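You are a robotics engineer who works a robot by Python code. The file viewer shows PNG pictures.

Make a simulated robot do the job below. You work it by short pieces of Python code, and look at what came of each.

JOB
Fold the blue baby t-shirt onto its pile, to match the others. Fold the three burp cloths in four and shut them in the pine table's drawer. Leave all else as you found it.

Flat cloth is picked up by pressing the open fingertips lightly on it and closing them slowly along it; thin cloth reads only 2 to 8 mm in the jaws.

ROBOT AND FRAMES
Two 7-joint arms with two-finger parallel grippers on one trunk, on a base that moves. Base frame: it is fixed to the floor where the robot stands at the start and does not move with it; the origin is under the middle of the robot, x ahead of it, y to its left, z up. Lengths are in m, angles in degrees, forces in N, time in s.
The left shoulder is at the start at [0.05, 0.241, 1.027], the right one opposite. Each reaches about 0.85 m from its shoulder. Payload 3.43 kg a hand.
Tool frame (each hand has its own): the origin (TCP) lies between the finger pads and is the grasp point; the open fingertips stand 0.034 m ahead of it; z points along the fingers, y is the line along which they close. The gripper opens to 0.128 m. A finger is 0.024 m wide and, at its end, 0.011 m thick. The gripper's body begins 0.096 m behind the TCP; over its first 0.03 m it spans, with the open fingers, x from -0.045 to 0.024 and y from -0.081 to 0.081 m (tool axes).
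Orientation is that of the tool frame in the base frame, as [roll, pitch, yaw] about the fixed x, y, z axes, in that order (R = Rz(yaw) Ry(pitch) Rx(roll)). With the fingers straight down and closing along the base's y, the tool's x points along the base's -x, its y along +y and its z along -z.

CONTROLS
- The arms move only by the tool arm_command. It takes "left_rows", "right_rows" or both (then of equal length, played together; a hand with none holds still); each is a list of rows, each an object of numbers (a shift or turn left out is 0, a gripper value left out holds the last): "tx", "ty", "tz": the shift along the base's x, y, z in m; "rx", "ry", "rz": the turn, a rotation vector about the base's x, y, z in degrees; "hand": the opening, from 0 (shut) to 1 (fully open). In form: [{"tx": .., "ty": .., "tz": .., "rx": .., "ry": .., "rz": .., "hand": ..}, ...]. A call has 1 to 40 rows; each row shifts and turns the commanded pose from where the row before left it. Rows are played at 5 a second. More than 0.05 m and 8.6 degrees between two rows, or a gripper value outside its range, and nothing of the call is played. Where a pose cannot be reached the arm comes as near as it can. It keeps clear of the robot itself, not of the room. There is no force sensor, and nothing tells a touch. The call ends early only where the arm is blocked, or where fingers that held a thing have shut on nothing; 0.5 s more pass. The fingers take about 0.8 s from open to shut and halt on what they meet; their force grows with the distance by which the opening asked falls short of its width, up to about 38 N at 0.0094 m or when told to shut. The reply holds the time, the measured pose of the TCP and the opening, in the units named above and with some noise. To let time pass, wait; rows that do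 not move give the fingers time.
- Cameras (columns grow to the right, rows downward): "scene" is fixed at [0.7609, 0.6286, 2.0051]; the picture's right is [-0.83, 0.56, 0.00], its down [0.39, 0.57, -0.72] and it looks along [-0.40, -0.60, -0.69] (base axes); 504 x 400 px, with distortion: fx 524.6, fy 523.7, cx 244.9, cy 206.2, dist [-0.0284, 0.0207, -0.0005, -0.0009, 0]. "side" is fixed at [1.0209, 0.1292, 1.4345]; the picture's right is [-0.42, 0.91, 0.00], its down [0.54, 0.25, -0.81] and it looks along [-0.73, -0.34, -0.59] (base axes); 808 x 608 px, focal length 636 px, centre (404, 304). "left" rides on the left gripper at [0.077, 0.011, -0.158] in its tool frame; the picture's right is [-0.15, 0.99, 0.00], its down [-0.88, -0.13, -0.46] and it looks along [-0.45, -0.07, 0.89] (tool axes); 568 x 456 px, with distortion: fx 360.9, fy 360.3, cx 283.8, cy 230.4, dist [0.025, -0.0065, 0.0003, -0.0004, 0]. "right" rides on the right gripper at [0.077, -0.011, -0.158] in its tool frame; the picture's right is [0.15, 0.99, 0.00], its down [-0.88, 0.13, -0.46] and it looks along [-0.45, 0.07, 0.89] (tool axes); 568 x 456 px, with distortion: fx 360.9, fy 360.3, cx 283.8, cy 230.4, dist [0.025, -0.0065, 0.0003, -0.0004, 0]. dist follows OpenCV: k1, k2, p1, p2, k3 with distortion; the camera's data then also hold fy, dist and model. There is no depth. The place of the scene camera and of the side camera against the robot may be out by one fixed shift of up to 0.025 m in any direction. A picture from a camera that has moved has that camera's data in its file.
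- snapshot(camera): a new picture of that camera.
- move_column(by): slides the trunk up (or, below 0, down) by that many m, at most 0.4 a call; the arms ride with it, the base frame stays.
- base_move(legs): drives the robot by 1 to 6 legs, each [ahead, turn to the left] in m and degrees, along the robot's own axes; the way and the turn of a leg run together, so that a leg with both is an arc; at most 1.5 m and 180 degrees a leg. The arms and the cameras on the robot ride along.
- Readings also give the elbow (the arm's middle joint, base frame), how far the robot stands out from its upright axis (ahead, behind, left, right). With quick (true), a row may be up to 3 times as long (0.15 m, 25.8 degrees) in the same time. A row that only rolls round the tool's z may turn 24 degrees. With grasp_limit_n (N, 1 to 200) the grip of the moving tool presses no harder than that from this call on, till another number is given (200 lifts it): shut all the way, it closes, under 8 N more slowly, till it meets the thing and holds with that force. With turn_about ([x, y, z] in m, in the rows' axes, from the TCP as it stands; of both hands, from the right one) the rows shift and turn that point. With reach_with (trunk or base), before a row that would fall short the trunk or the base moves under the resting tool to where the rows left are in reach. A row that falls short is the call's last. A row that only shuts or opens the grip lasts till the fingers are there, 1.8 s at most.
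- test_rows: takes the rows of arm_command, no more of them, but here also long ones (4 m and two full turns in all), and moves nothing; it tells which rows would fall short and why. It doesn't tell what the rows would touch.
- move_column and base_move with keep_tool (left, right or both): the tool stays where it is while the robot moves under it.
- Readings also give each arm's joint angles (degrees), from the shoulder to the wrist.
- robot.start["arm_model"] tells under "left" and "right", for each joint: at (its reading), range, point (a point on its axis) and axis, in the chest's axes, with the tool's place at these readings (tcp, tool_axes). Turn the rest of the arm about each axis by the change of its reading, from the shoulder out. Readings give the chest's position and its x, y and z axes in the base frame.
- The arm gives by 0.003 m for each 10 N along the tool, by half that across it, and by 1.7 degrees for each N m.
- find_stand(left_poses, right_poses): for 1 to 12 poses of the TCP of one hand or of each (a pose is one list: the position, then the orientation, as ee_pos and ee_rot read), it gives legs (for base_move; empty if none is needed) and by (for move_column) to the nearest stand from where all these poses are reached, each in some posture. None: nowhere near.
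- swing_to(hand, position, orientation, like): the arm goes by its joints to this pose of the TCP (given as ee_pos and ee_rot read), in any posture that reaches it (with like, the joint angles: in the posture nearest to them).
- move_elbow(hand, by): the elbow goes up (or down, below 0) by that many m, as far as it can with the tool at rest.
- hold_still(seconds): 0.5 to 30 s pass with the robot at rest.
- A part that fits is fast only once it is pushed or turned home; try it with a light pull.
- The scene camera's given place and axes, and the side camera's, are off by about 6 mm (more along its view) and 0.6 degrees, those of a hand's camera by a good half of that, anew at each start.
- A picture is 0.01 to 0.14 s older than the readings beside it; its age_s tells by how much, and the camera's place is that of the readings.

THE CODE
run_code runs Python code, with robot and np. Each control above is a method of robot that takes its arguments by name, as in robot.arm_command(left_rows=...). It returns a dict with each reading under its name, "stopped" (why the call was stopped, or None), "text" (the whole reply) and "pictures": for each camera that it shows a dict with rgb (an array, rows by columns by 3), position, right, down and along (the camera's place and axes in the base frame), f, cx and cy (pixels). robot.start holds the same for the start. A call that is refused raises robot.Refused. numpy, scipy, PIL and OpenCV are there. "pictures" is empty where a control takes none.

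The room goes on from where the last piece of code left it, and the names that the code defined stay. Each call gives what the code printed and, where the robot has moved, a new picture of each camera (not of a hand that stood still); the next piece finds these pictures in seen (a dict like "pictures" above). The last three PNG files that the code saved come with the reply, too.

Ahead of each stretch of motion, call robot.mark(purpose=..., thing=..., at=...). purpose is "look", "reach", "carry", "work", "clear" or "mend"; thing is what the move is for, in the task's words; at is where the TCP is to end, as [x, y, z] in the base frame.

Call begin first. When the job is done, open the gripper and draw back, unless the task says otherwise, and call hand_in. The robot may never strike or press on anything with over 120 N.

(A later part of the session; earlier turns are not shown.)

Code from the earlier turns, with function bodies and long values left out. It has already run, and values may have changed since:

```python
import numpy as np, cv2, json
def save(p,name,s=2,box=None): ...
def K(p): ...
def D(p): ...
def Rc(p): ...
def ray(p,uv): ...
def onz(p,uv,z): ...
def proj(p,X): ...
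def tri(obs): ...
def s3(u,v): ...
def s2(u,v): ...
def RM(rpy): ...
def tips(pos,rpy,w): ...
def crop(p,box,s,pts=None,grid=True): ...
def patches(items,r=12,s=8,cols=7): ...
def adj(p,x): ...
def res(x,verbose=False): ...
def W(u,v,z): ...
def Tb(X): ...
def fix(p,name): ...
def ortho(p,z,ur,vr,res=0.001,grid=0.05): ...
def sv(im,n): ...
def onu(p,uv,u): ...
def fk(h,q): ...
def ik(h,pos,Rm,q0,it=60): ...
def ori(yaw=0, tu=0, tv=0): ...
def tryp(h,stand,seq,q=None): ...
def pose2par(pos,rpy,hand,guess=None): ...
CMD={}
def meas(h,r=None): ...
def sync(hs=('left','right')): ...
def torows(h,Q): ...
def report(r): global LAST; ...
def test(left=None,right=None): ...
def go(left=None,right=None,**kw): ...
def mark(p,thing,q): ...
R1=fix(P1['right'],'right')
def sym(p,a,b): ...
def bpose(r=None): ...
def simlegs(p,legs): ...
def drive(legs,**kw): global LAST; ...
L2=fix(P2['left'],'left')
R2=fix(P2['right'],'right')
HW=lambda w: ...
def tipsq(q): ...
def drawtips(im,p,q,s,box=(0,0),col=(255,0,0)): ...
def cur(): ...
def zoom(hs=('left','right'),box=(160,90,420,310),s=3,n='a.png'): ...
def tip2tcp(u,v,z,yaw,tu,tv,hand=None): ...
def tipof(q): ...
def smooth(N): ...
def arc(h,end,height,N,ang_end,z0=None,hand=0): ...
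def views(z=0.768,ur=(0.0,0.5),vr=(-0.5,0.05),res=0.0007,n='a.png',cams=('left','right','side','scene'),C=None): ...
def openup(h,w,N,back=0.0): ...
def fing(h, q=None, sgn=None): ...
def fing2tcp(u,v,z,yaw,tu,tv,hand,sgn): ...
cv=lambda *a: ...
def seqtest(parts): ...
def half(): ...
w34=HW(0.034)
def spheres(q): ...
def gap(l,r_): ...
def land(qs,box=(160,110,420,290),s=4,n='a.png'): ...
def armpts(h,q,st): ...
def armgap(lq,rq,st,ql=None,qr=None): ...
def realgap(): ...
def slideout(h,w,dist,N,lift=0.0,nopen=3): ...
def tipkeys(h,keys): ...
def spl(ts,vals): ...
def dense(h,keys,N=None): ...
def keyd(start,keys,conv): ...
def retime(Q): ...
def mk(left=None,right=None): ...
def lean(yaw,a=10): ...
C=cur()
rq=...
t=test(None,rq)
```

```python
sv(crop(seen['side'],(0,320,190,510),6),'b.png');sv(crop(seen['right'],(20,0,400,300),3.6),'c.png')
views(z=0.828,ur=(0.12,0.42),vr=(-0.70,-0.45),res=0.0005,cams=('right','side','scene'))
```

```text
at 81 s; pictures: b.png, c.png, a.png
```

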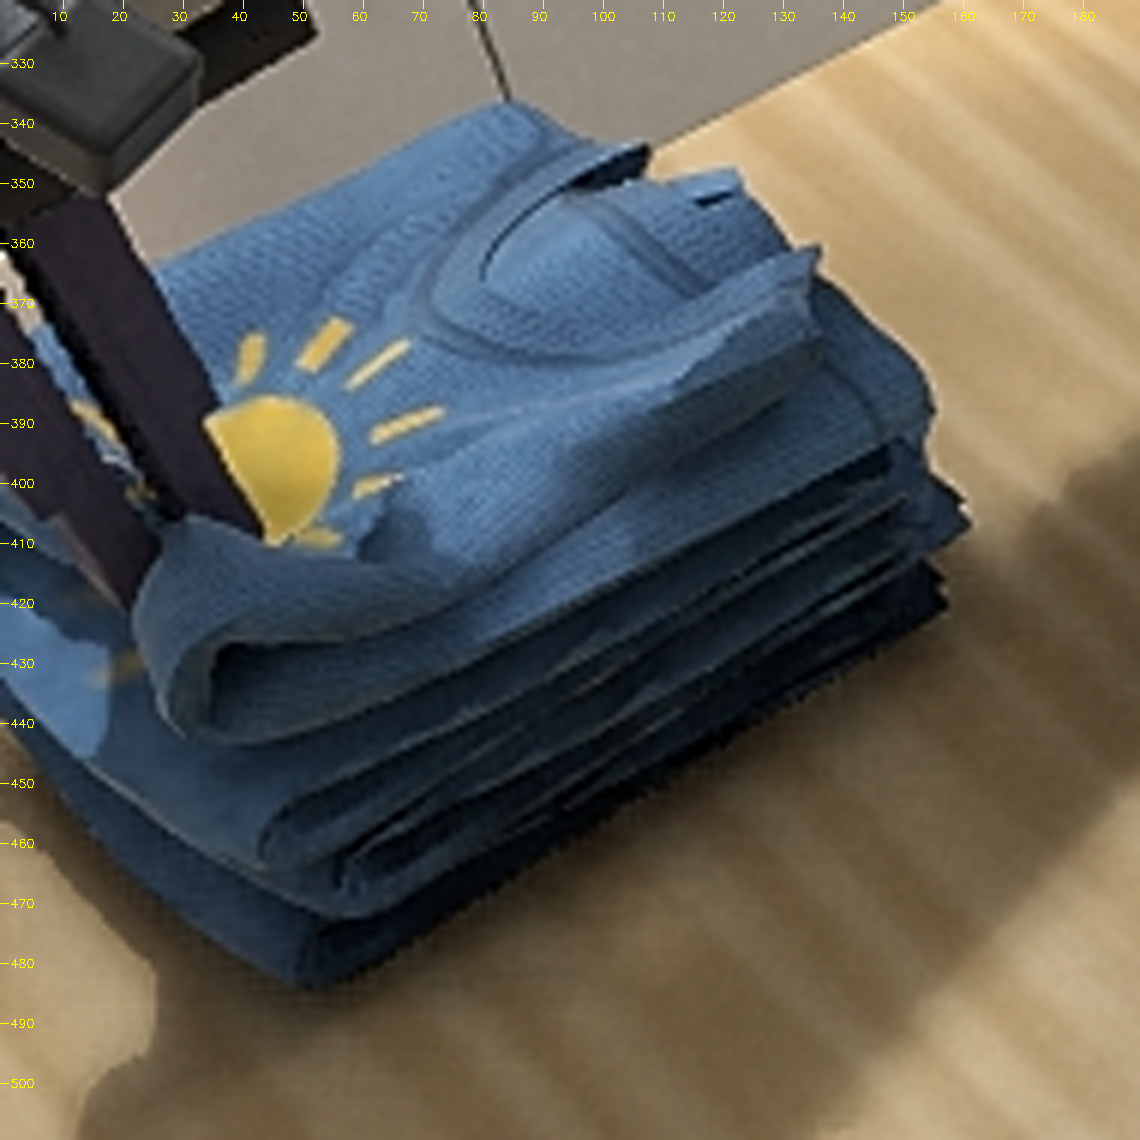

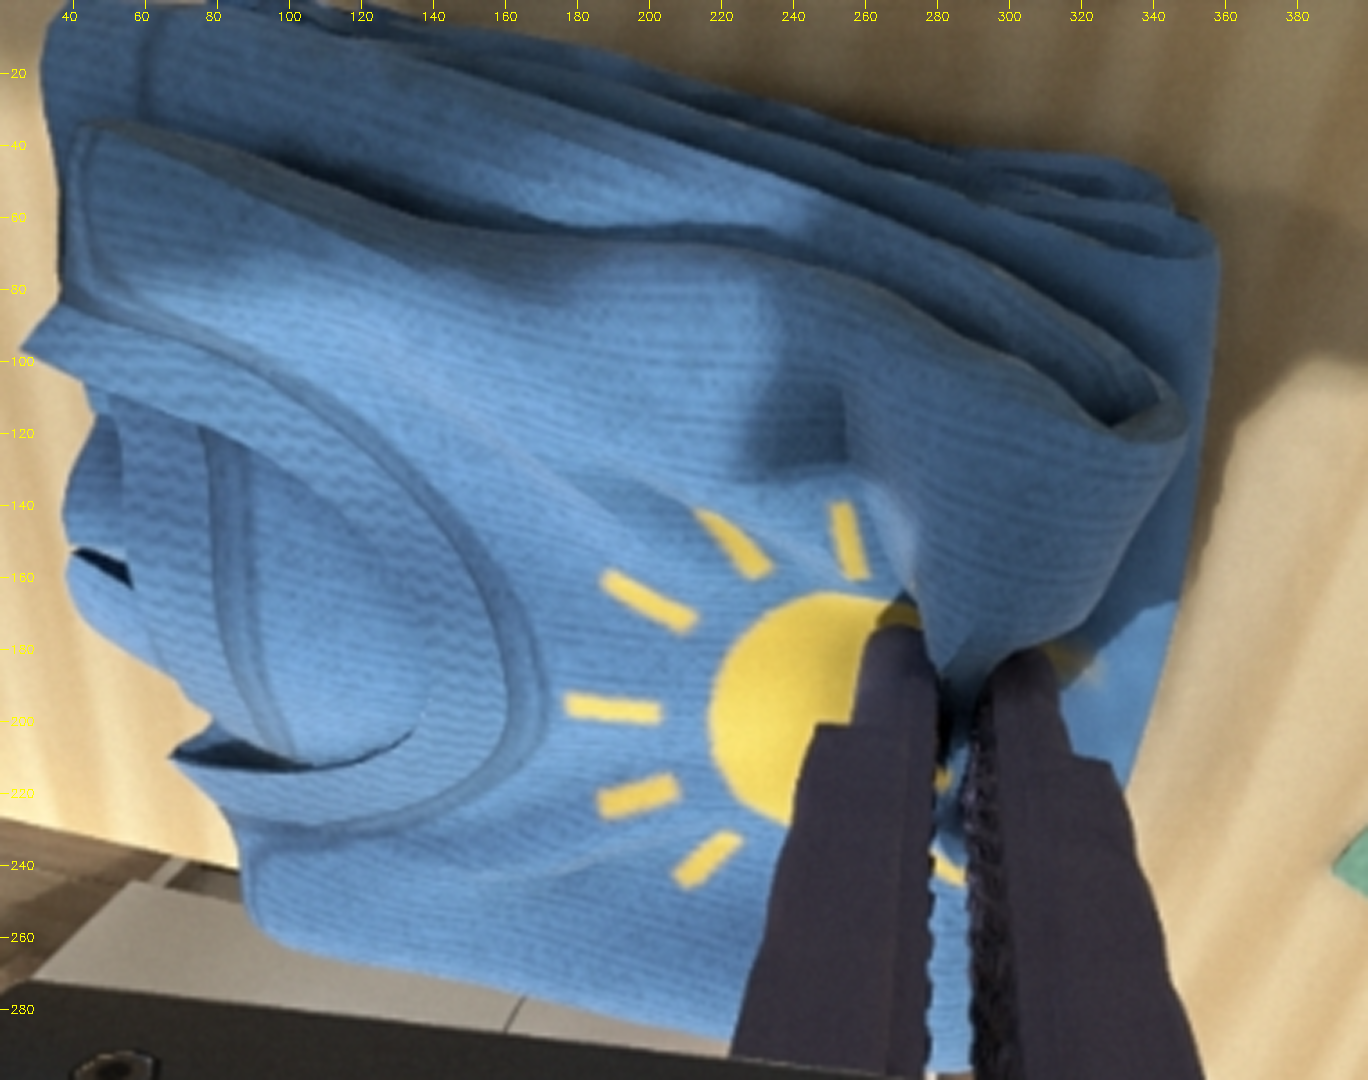

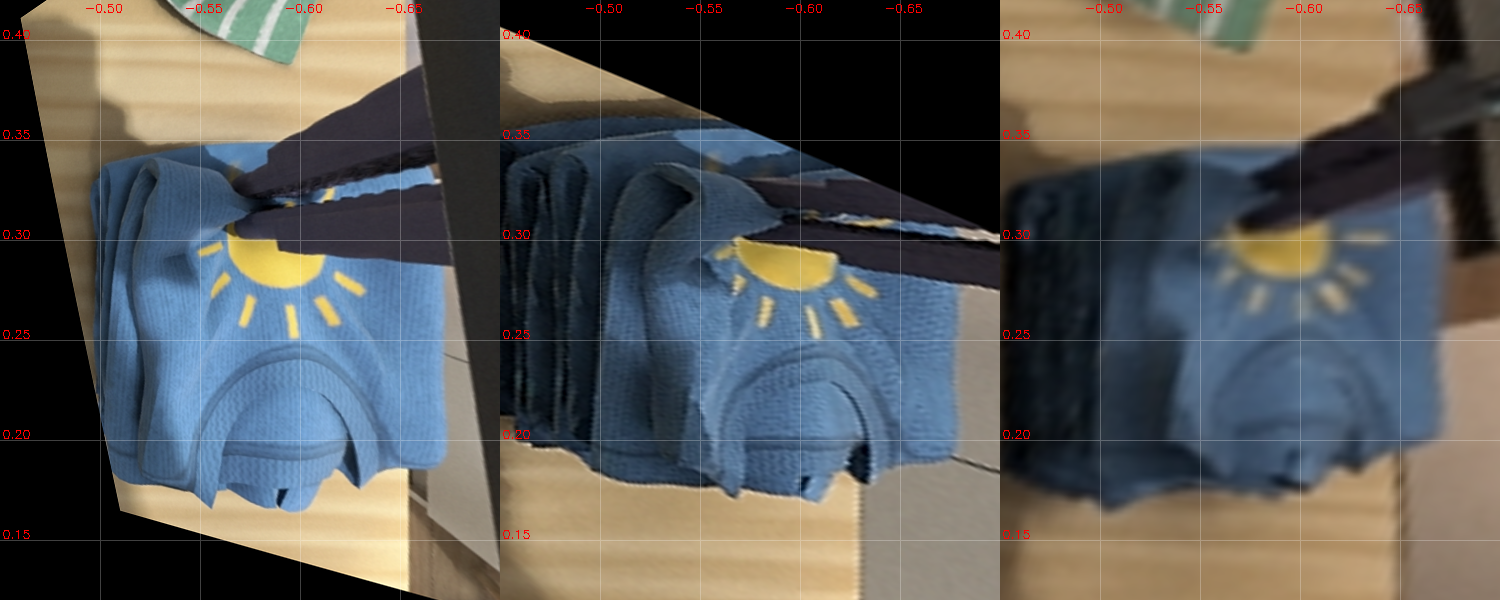

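```python
w5=HW(0.05)
rq=tipkeys('right',[(3,0.321,-0.574,0.829,-87,0,-10,0),(4,0.321,-0.574,0.829,-87,0,-10,HW(0.012)),(9,0.339,-0.573,0.829,-87,0,-10,w5),(10,0.339,-0.573,0.831,-87,0,-10,w5),(15,0.335,-0.565,0.90,-80,3,-8,w5)])
mark('clear','blue baby t-shirt',rq[-1])
t=test(None,rq)
if 'every row' in t['text']: r=go(None,rq)
```

```text
every row is in reach
t 84.2 stopped None
left uvz [ 0.1998 -0.0299  0.93  ] ang [109.9   0.1   0.1] w 0.0394 d [-0.2  0.1  0. ] q [130.1, 77.3, -106.5, 118.6, -71.5, 105.7, -12.7]
right uvz [ 0.3334 -0.5601  0.9332] ang [-80.1   3.   -8. ] w 0.0504 d [ 0.2  0.1 -0.4] q [113.5, 5.7, -113.0, 46.1, -67.9, 92.6, -78.9]
base [-0.2239 -0.2877] -14.8 chest z 1.027
at 84 s; pictures: scene, right, side
```

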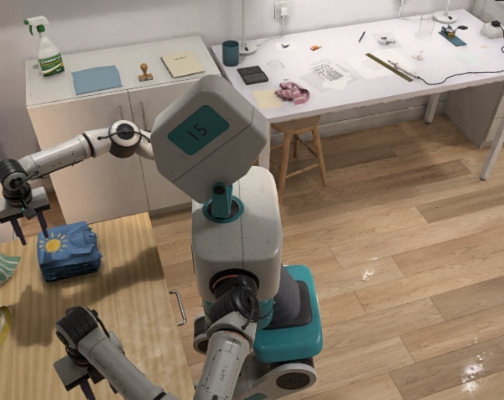

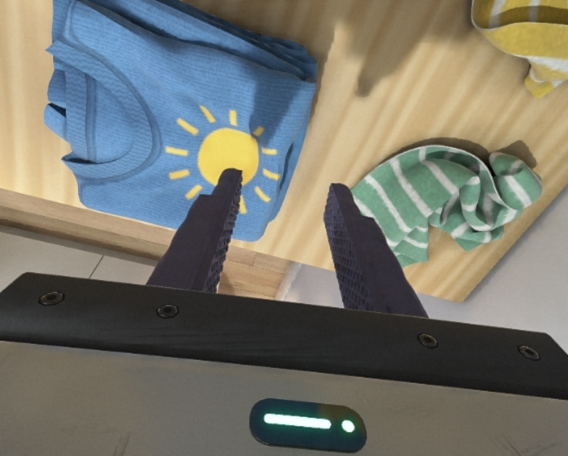

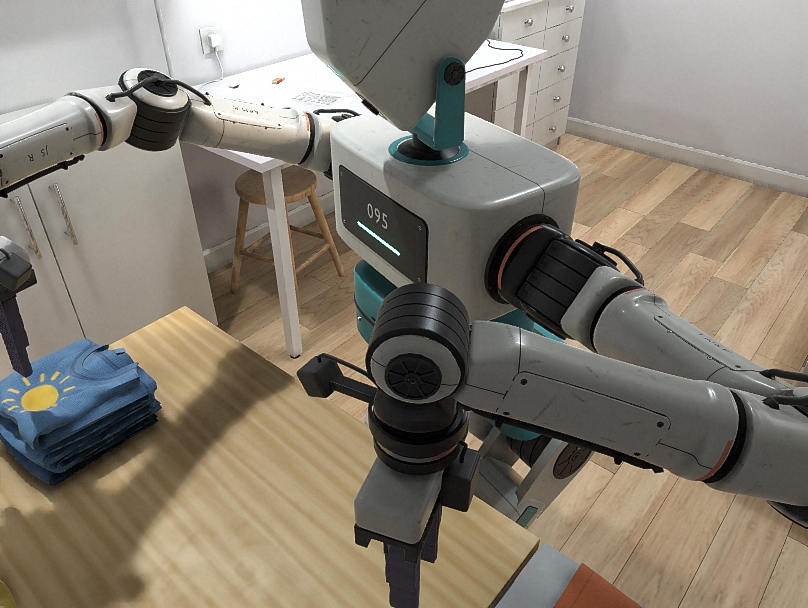

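```python
sv(crop(seen['side'],(0,320,190,510),6),'b.png');sv(crop(seen['right'],(20,0,400,300),3.6),'c.png')
views(z=0.832,ur=(0.12,0.42),vr=(-0.70,-0.45),res=0.0005,cams=('right','side','scene'))
```

```text
at 84 s; pictures: b.png, c.png, a.png
```

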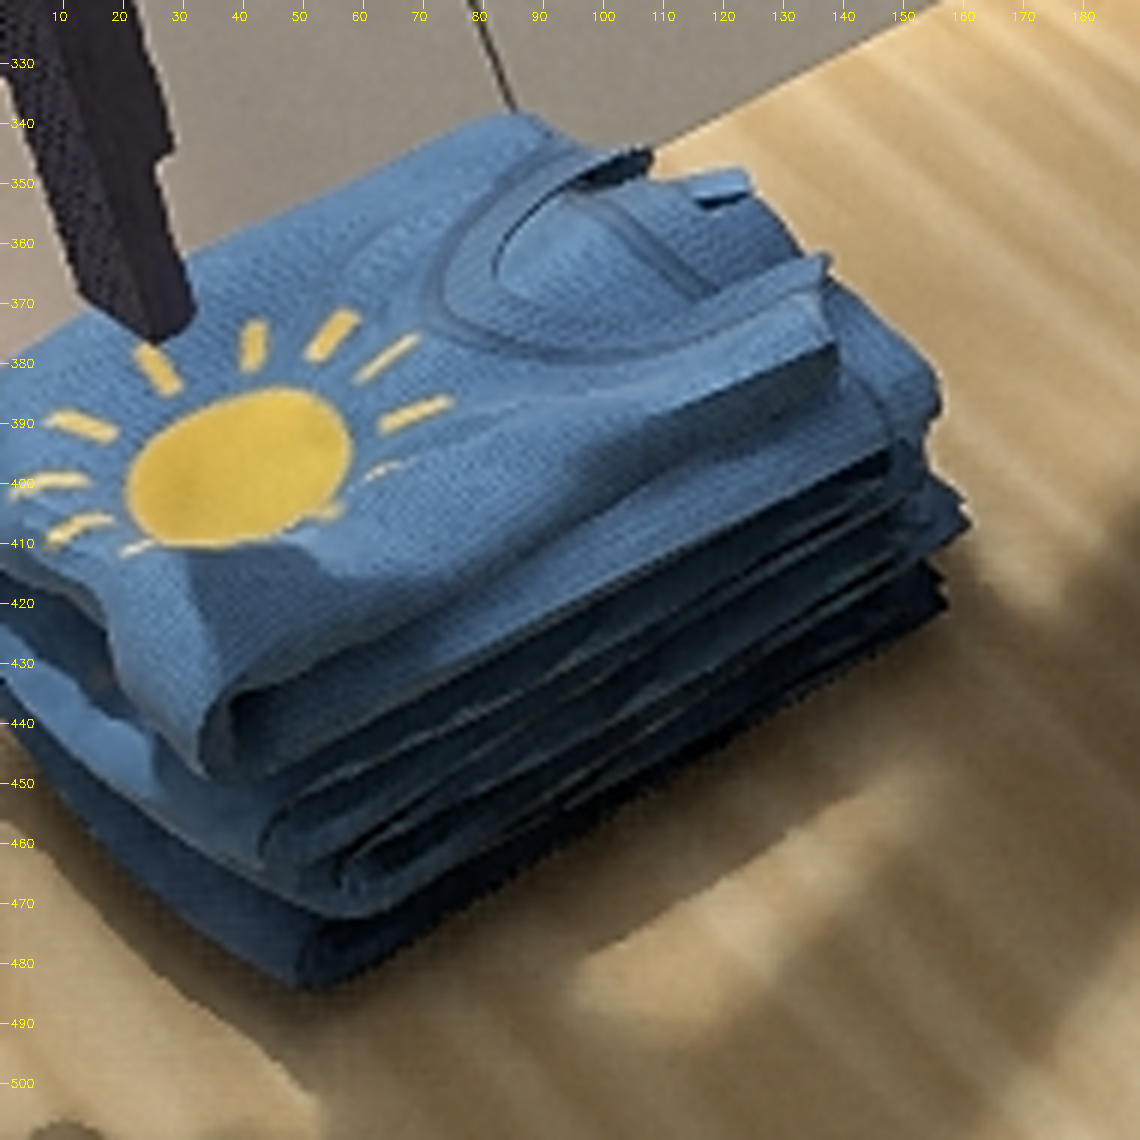

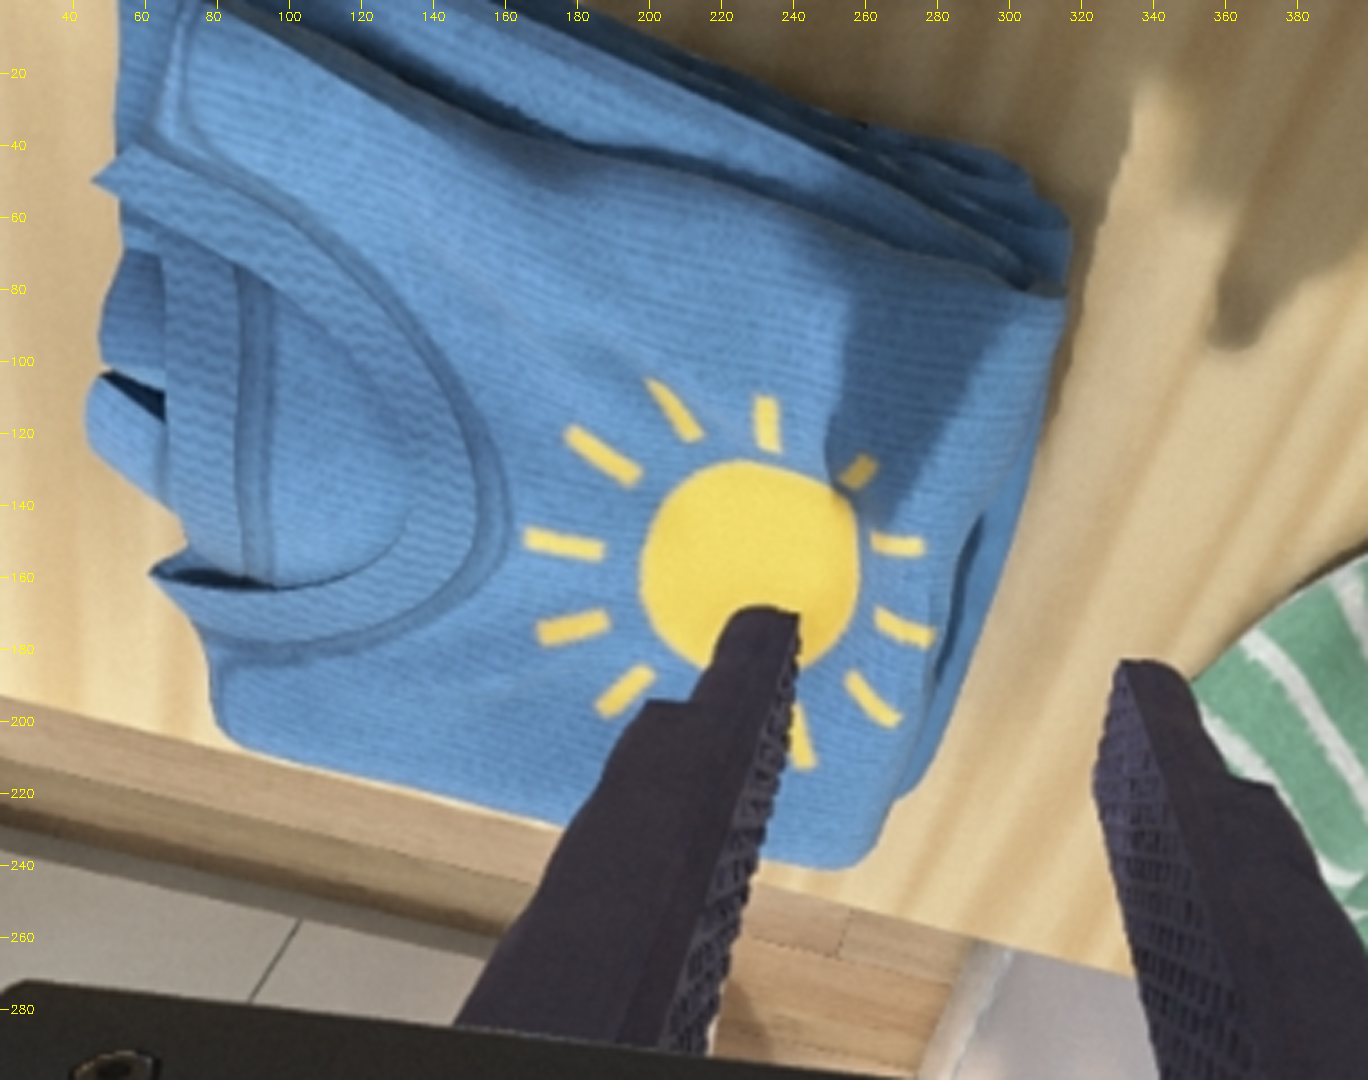

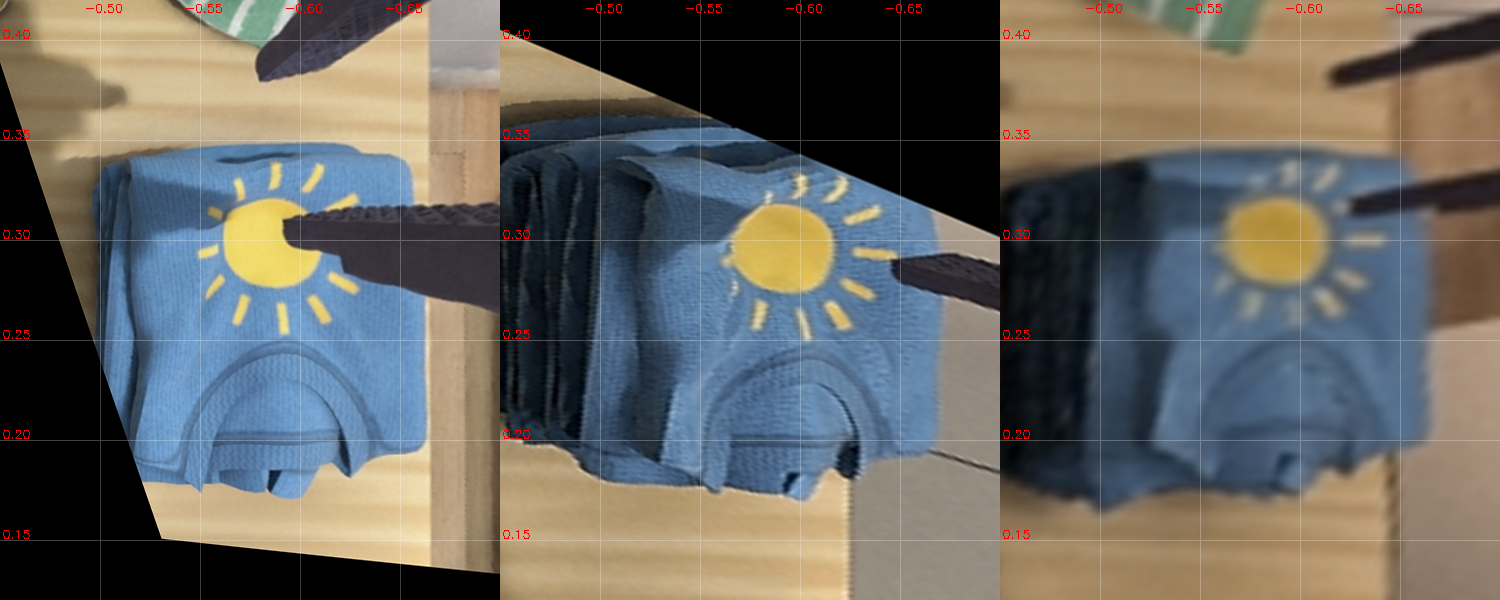

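```python
C=cur()
sv(crop(seen['right'],(330,0,568,290),4),'a.png')
sv(np.hstack([crop(seen['side'],(245,90,325,150),10),crop(seen['scene'],(262,70,322,115),13.334)[:600]]),'b.png')
print('pink',tri([(C['side'],(290,121)),(C['scene'],(292.5,92))]),Tb(tri([(C['side'],(290,121)),(C['scene'],(292.5,92))])[0]))
```

```text
pink (array([-0.5182, -0.9265,  0.7614]), [0.0028, 0.0028]) [-0.7338 -1.2703  0.7614]
at 84 s; pictures: a.png, b.png
```

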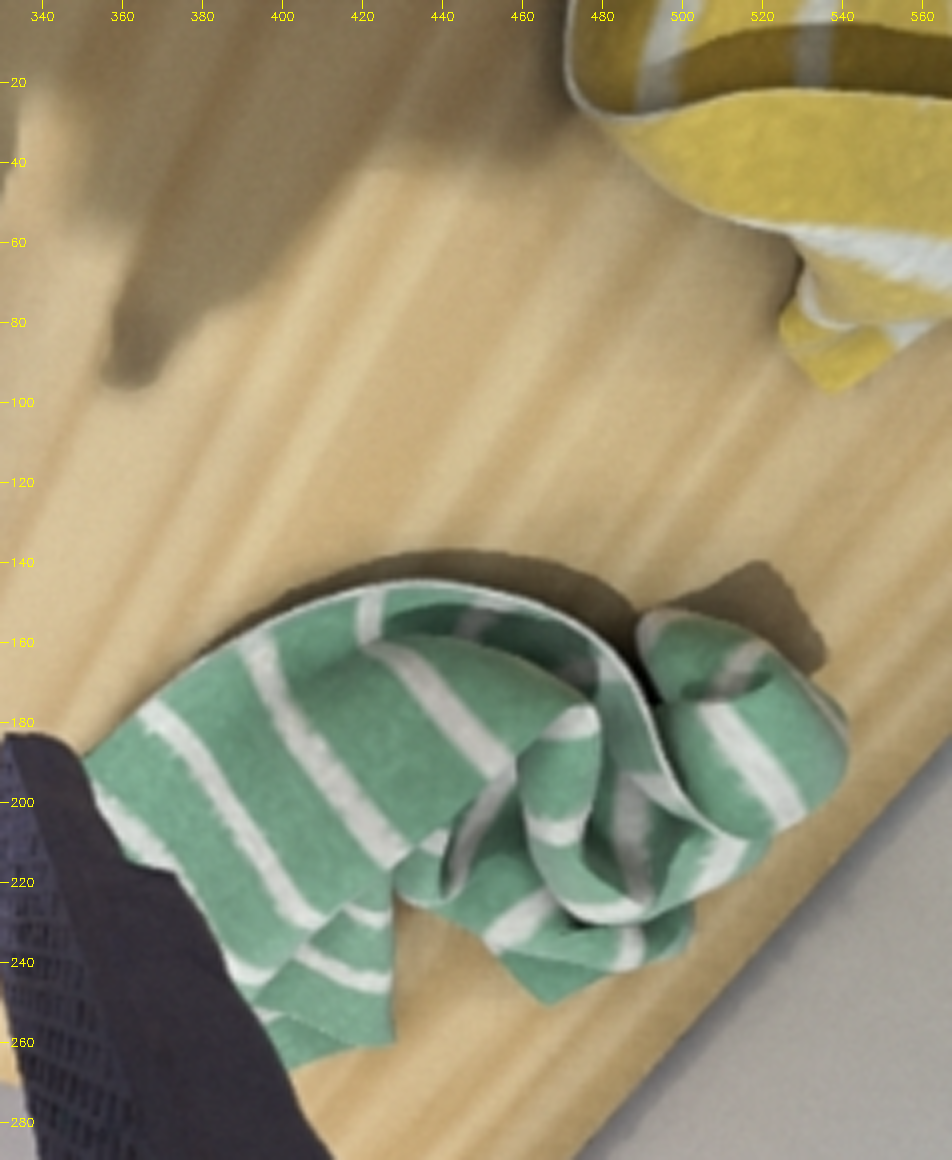

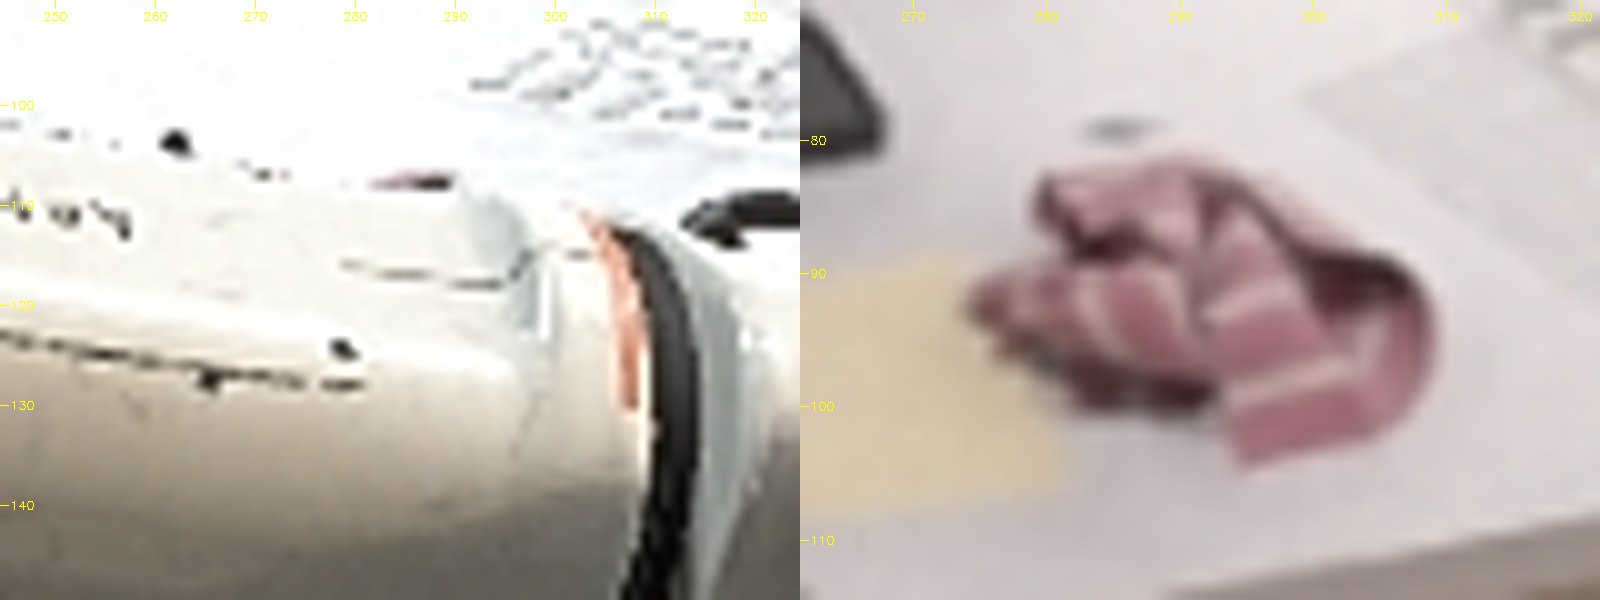

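```python
lk=[(10,0.27,0.03,1.0,52,30,38,HW(0.09))]
mark('look','burp cloths',lk[0][1:])
t=test(lk)
if 'every row' in t['text']: r=go(lk)
```

```text
every row is in reach
t 87.2 stopped None
left uvz [0.2691 0.0303 1.    ] ang [51.8 30.1 37.8] w 0.0906 d [-0.9  0.3  0. ] q [143.7, 64.8, -122.4, 127.4, -106.8, 115.1, -67.6]
right uvz [ 0.3335 -0.5603  0.9334] ang [-80.1   2.9  -8. ] w 0.0504 d [ 0.3 -0.  -0.2] q [113.5, 5.7, -113.0, 46.1, -67.9, 92.6, -78.9]
base [-0.2239 -0.2877] -14.8 chest z 1.0271
at 87 s; pictures: scene, left, side
```

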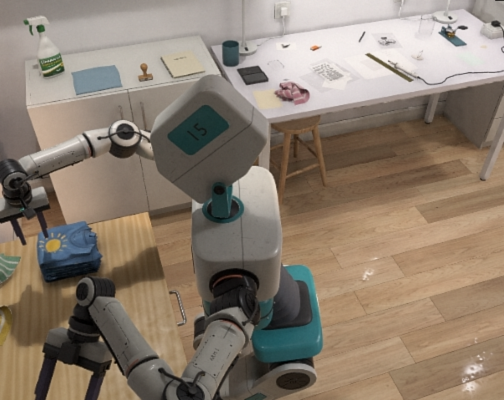

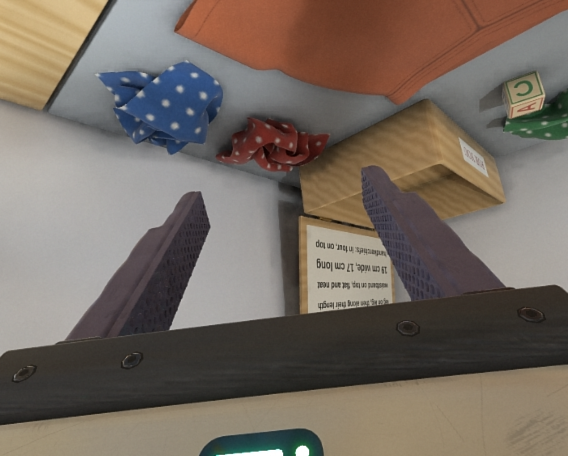

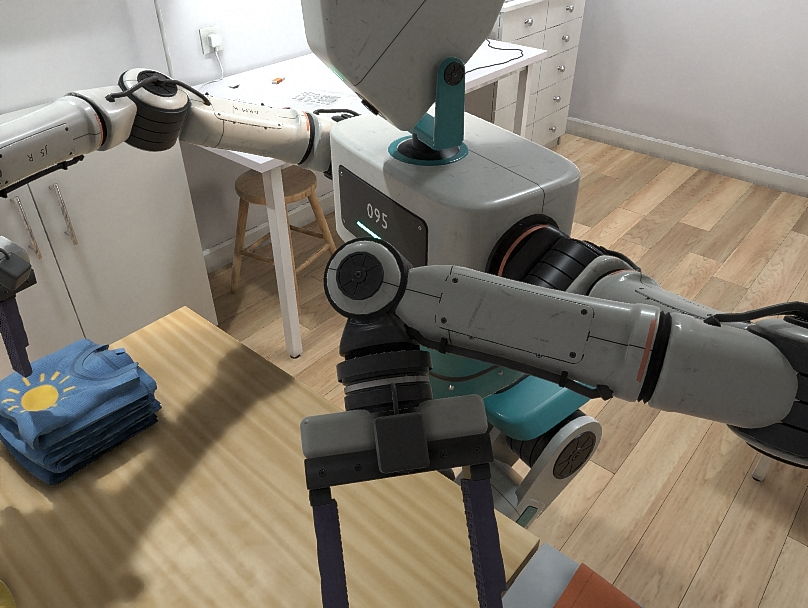

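```python
sv(np.ascontiguousarray(crop(seen['left'],(290,205,410,320),7,grid=False)[::-1,::-1]),'a.png')
R3=fix(seen['right'],'right') if 'right' in seen else fix(robot.snapshot(camera='right')['pictures']['right'],'right')
sv(np.vstack([crop(L2,(20,55,200,195),6),crop(R2,(360,160,490,250),8.31)[:,:1080]]),'b.png')
sv(crop(R1,(200,225,305,305),10),'c.png')
print(CMD,bpose())
```

```text
{'left': array([ 0.27  ,  0.03  ,  1.    , 52.    , 30.    , 38.    ,  0.7031]), 'right': array([  0.3332,  -0.5603,   0.9336, -80.    ,   3.    ,  -8.    ,   0.3906])} [ -0.2239  -0.2877 -14.78  ]
at 87 s; pictures: a.png, b.png, c.png
```

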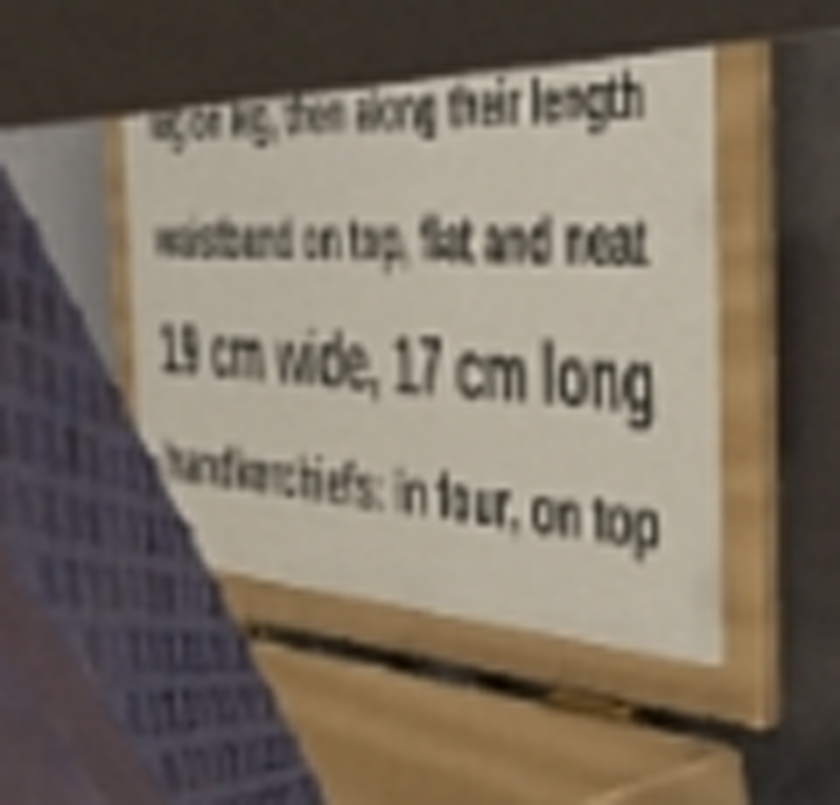

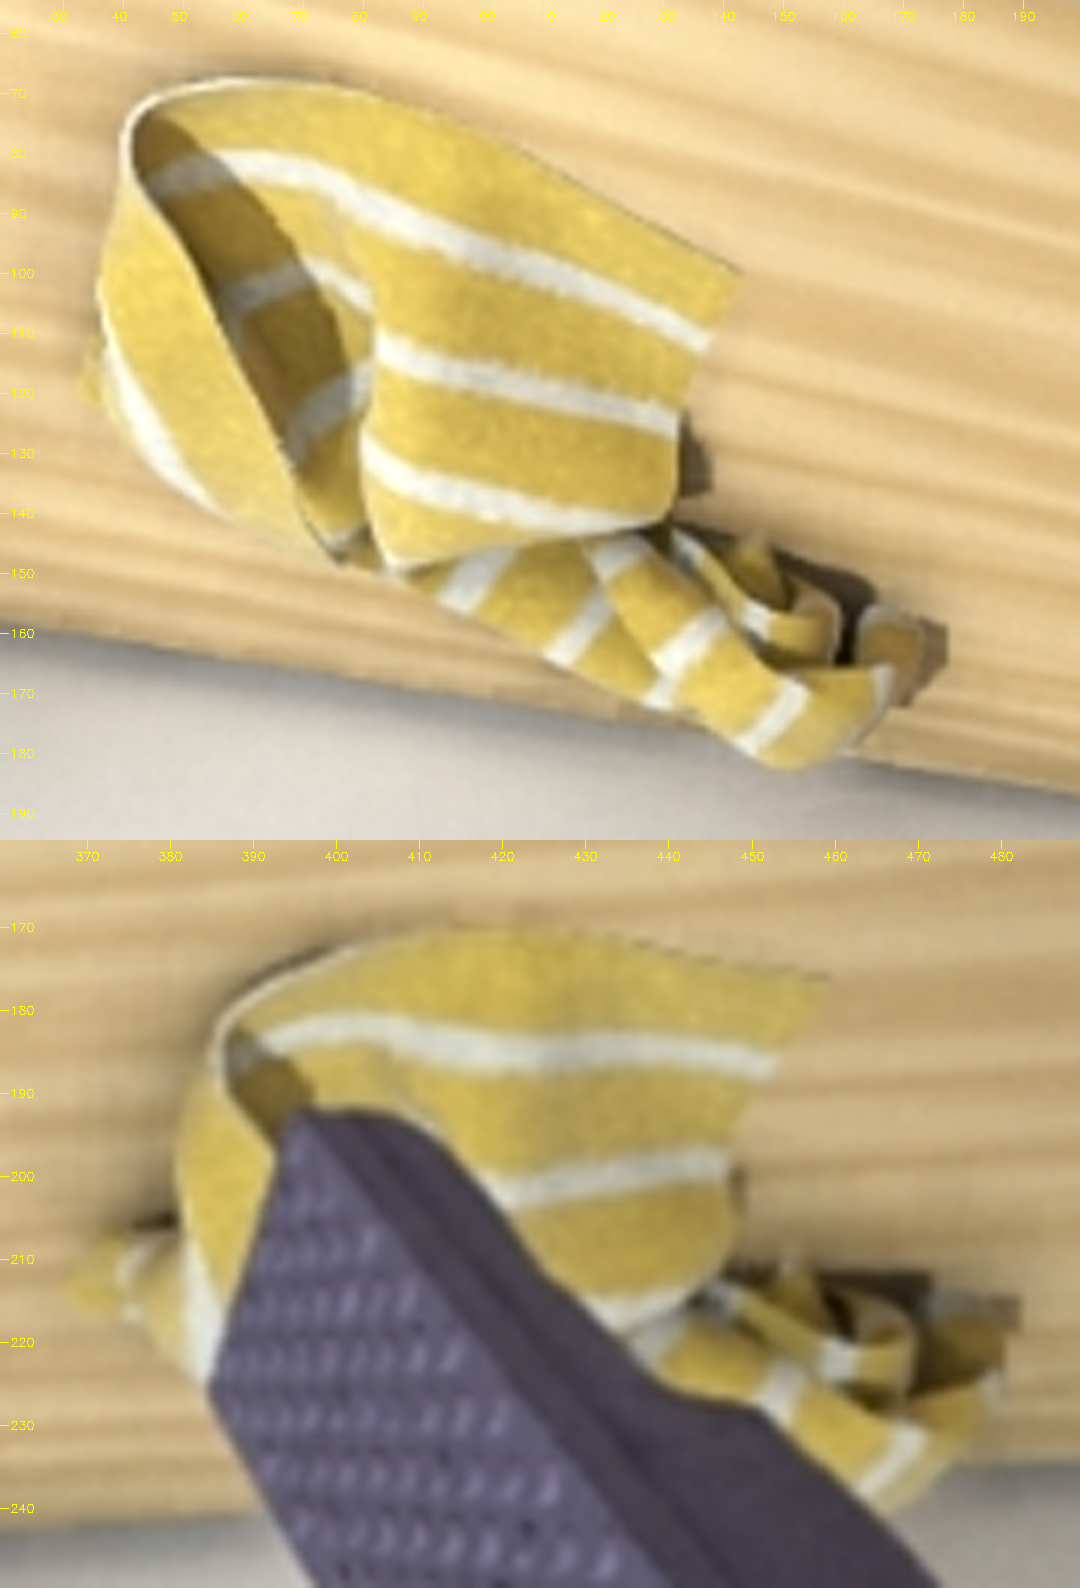

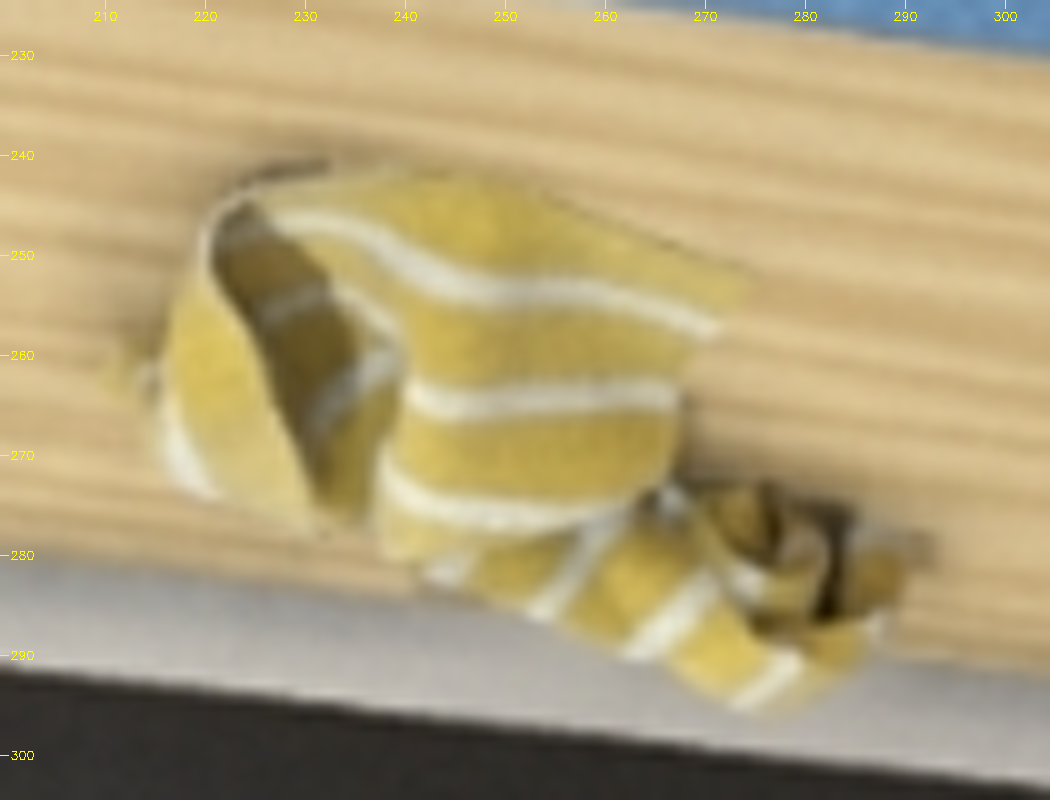

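```python
import time
A=Tb(tri([(L2,(143,99.5)),(R2,(459.5,175.8)),(R1,(275.3,252.3))])[0]);print('A',A)
print('B',Tb(tri([(L2,(77,149)),(R1,(232,278))])[0]))
mark('reach','yellow burp cloth',(0.475,-0.345,0.79))
r=drive([[0,14]])
```

```text
A [ 0.4666 -0.3279  0.7577]
B [ 0.5707 -0.4182  0.7774]
t 88.8 stopped None
left uvz [0.1783 0.1407 0.9998] ang [66.3 19.5 44.2] w 0.0906 d [0. 0. 0.] q [143.3, 64.4, -122.4, 126.9, -106.8, 115.3, -67.2]
right uvz [ 0.382  -0.4171  0.9331] ang [-66.1   4.8  -7.1] w 0.0504 d [0. 0. 0.] q [113.5, 5.7, -113.0, 46.2, -67.9, 92.6, -78.8]
base [-0.2258 -0.2851] -0.9 chest z 1.0271
at 89 s; pictures: scene, right, left, side
```

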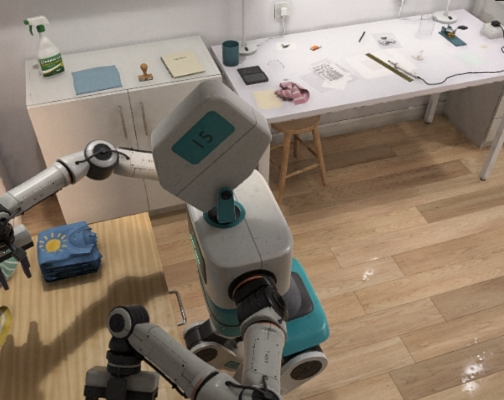

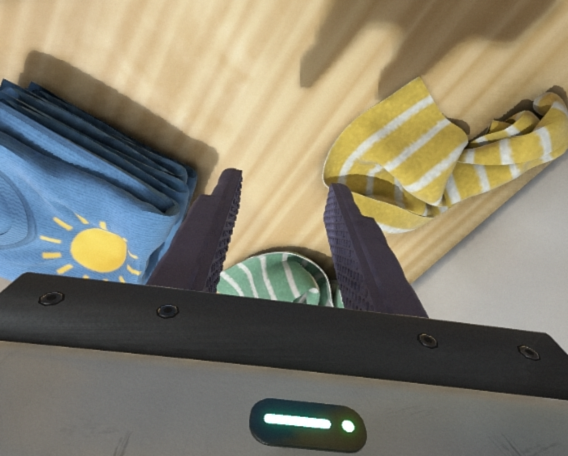

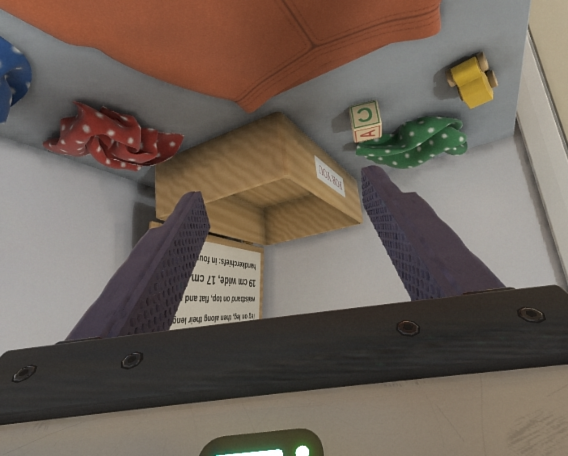

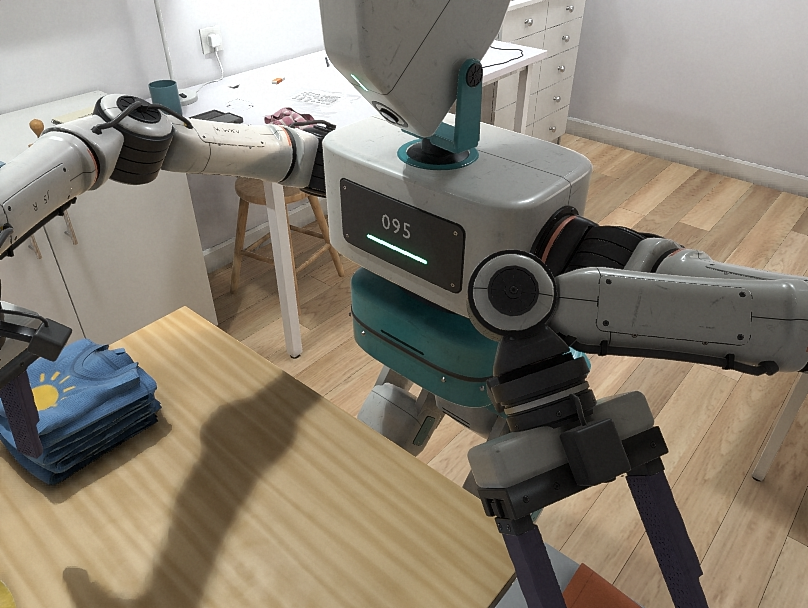

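```python
T0=time.time()
ya=18;lu,lv=lean(ya,25);w36=HW(0.036)
pre=tip2tcp(0.478,-0.354,0.795,ya,lu,lv,w36)
rk=[(12,*pre)]
lk=[(12,0.16,0.0,0.95,90,0,-15,HW(0.06))]
seqtest([lambda:(lk,rk),lambda:([(2,*CMD['left'])],[(2,*tip2tcp(0.485,-0.352,0.7635,ya,lu,lv,w36))])])
print(gap(lk,rk).min())
```

```text
15 every row is in reach
0.307
at 89 s; pictures: scene, side
```

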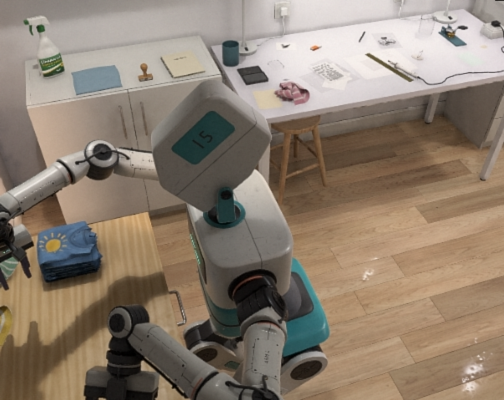

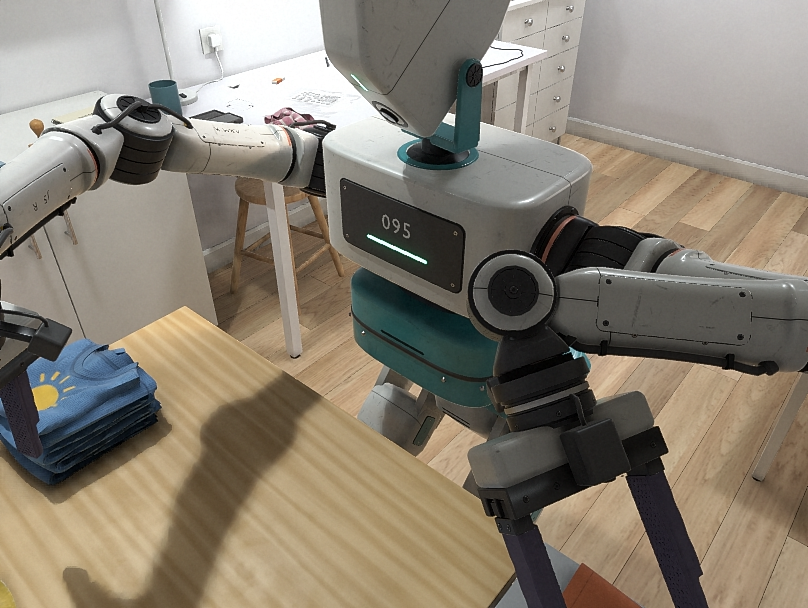

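```python
def ok(l,r_=None):
    t=test(l,r_);return 'every row' in t['text']
lk=[(13,0.18,-0.06,0.94,90,0,-55,HW(0.06))];rk=[(13,*pre)]
if ok(lk,rk):
    r=go(lk,rk)
    p=fix(robot.snapshot(camera='right')['pictures']['right'],'right');box=(160,110,420,290)
    sv(drawtips(crop(p,box,4),p,tip2tcp(0.485,-0.352,0.766,ya,lu,lv,w36),4,box),'a.png')
```

```text
every row is in reach
t 92.2 stopped None
left uvz [ 0.18   -0.0601  0.9406] ang [ 90.1   0.1 -54.8] w 0.0616 d [-0.  -0.1  0.6] q [117.6, 79.1, -112.0, 106.1, -33.2, 70.4, -70.6]
right uvz [ 0.4641 -0.3578  0.8261] ang [18.1 23.6  7.7] w 0.0363 d [-0.2  0.6  0.3] q [99.0, 8.7, -107.4, 51.3, -83.0, 60.4, -155.5]
base [-0.2258 -0.2851] -0.8 chest z 1.0269
at 92 s; pictures: scene, right, left, side, a.png
```

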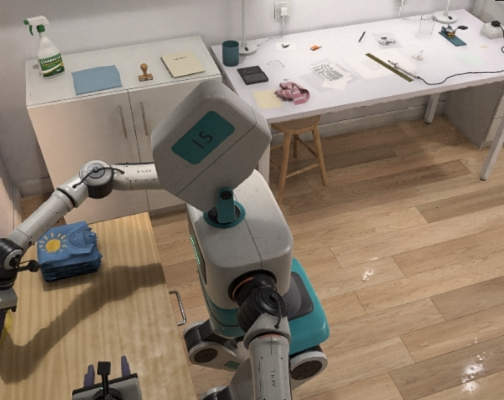

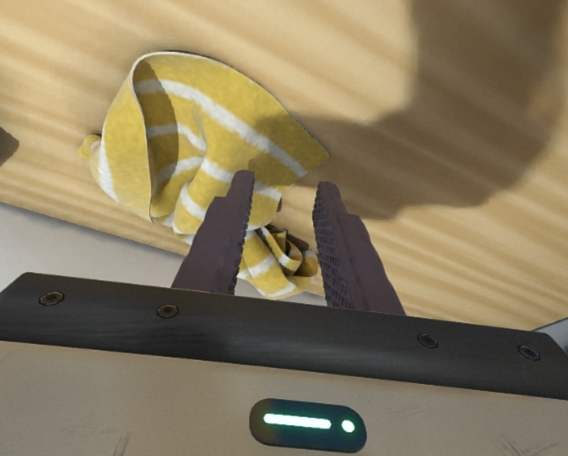

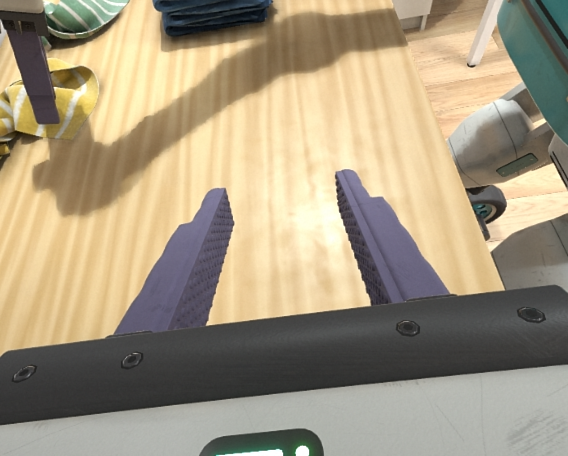

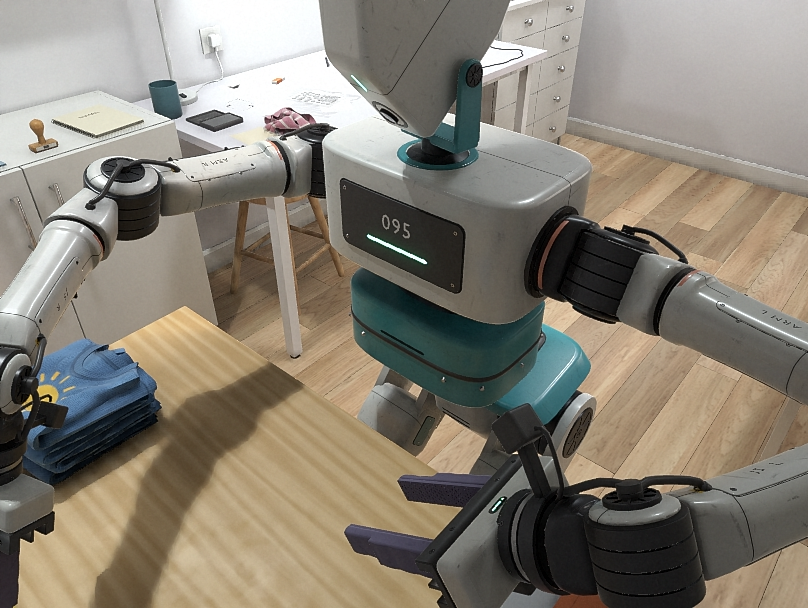

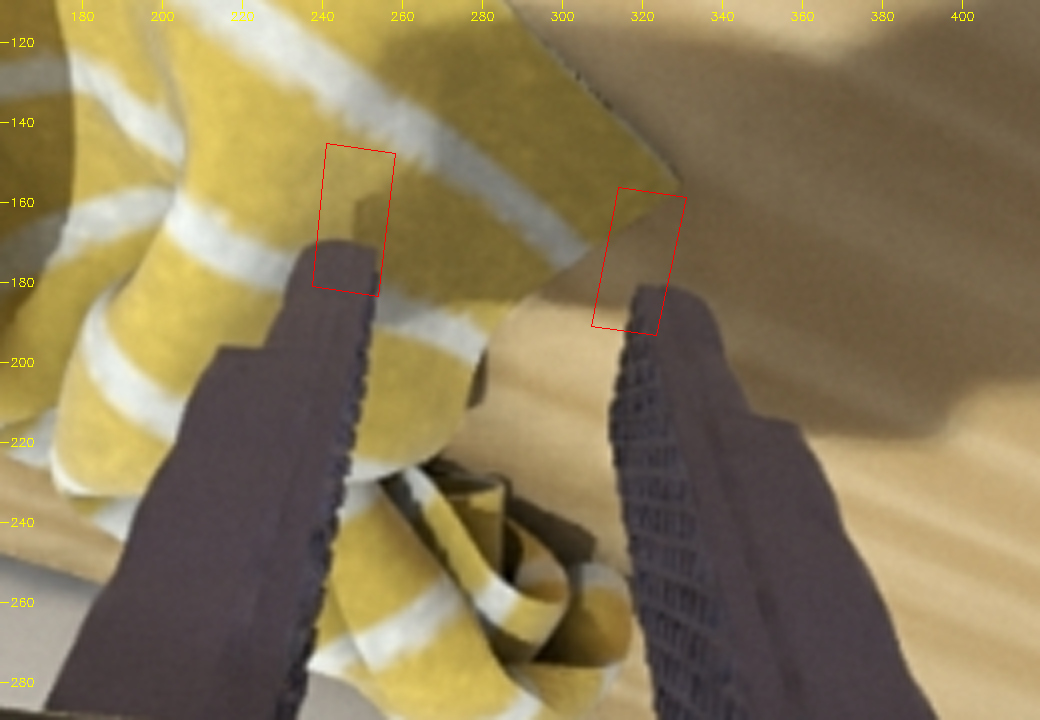

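```python
a=tip2tcp(0.483,-0.353,0.7635,ya,lu,lv,w34);b=a.copy();b[6]=0
mark('work','yellow burp cloth',a)
r=go(None,[(4,*a),(5,*a),(12,*b)]);print(tipof(meas('right')))
zoom(('right',),box=(120,40,420,300))
```

```text
t 96.0 stopped None
left uvz [ 0.1798 -0.0601  0.9406] ang [ 90.    0.2 -54.7] w 0.0616 d [-0.2 -0.1  0.6] q [117.6, 79.0, -112.0, 106.1, -33.3, 70.4, -70.6]
right uvz [ 0.4695 -0.3569  0.7974] ang [18.3 23.8  8.2] w 0.0022 d [0.2 0.5 3.1] q [95.7, 7.8, -107.8, 49.0, -84.1, 57.6, -156.5]
base [-0.2258 -0.2851] -0.8 chest z 1.0269
[ 0.4832 -0.3522  0.7666]
at 96 s; pictures: scene, right, side, a.png
```

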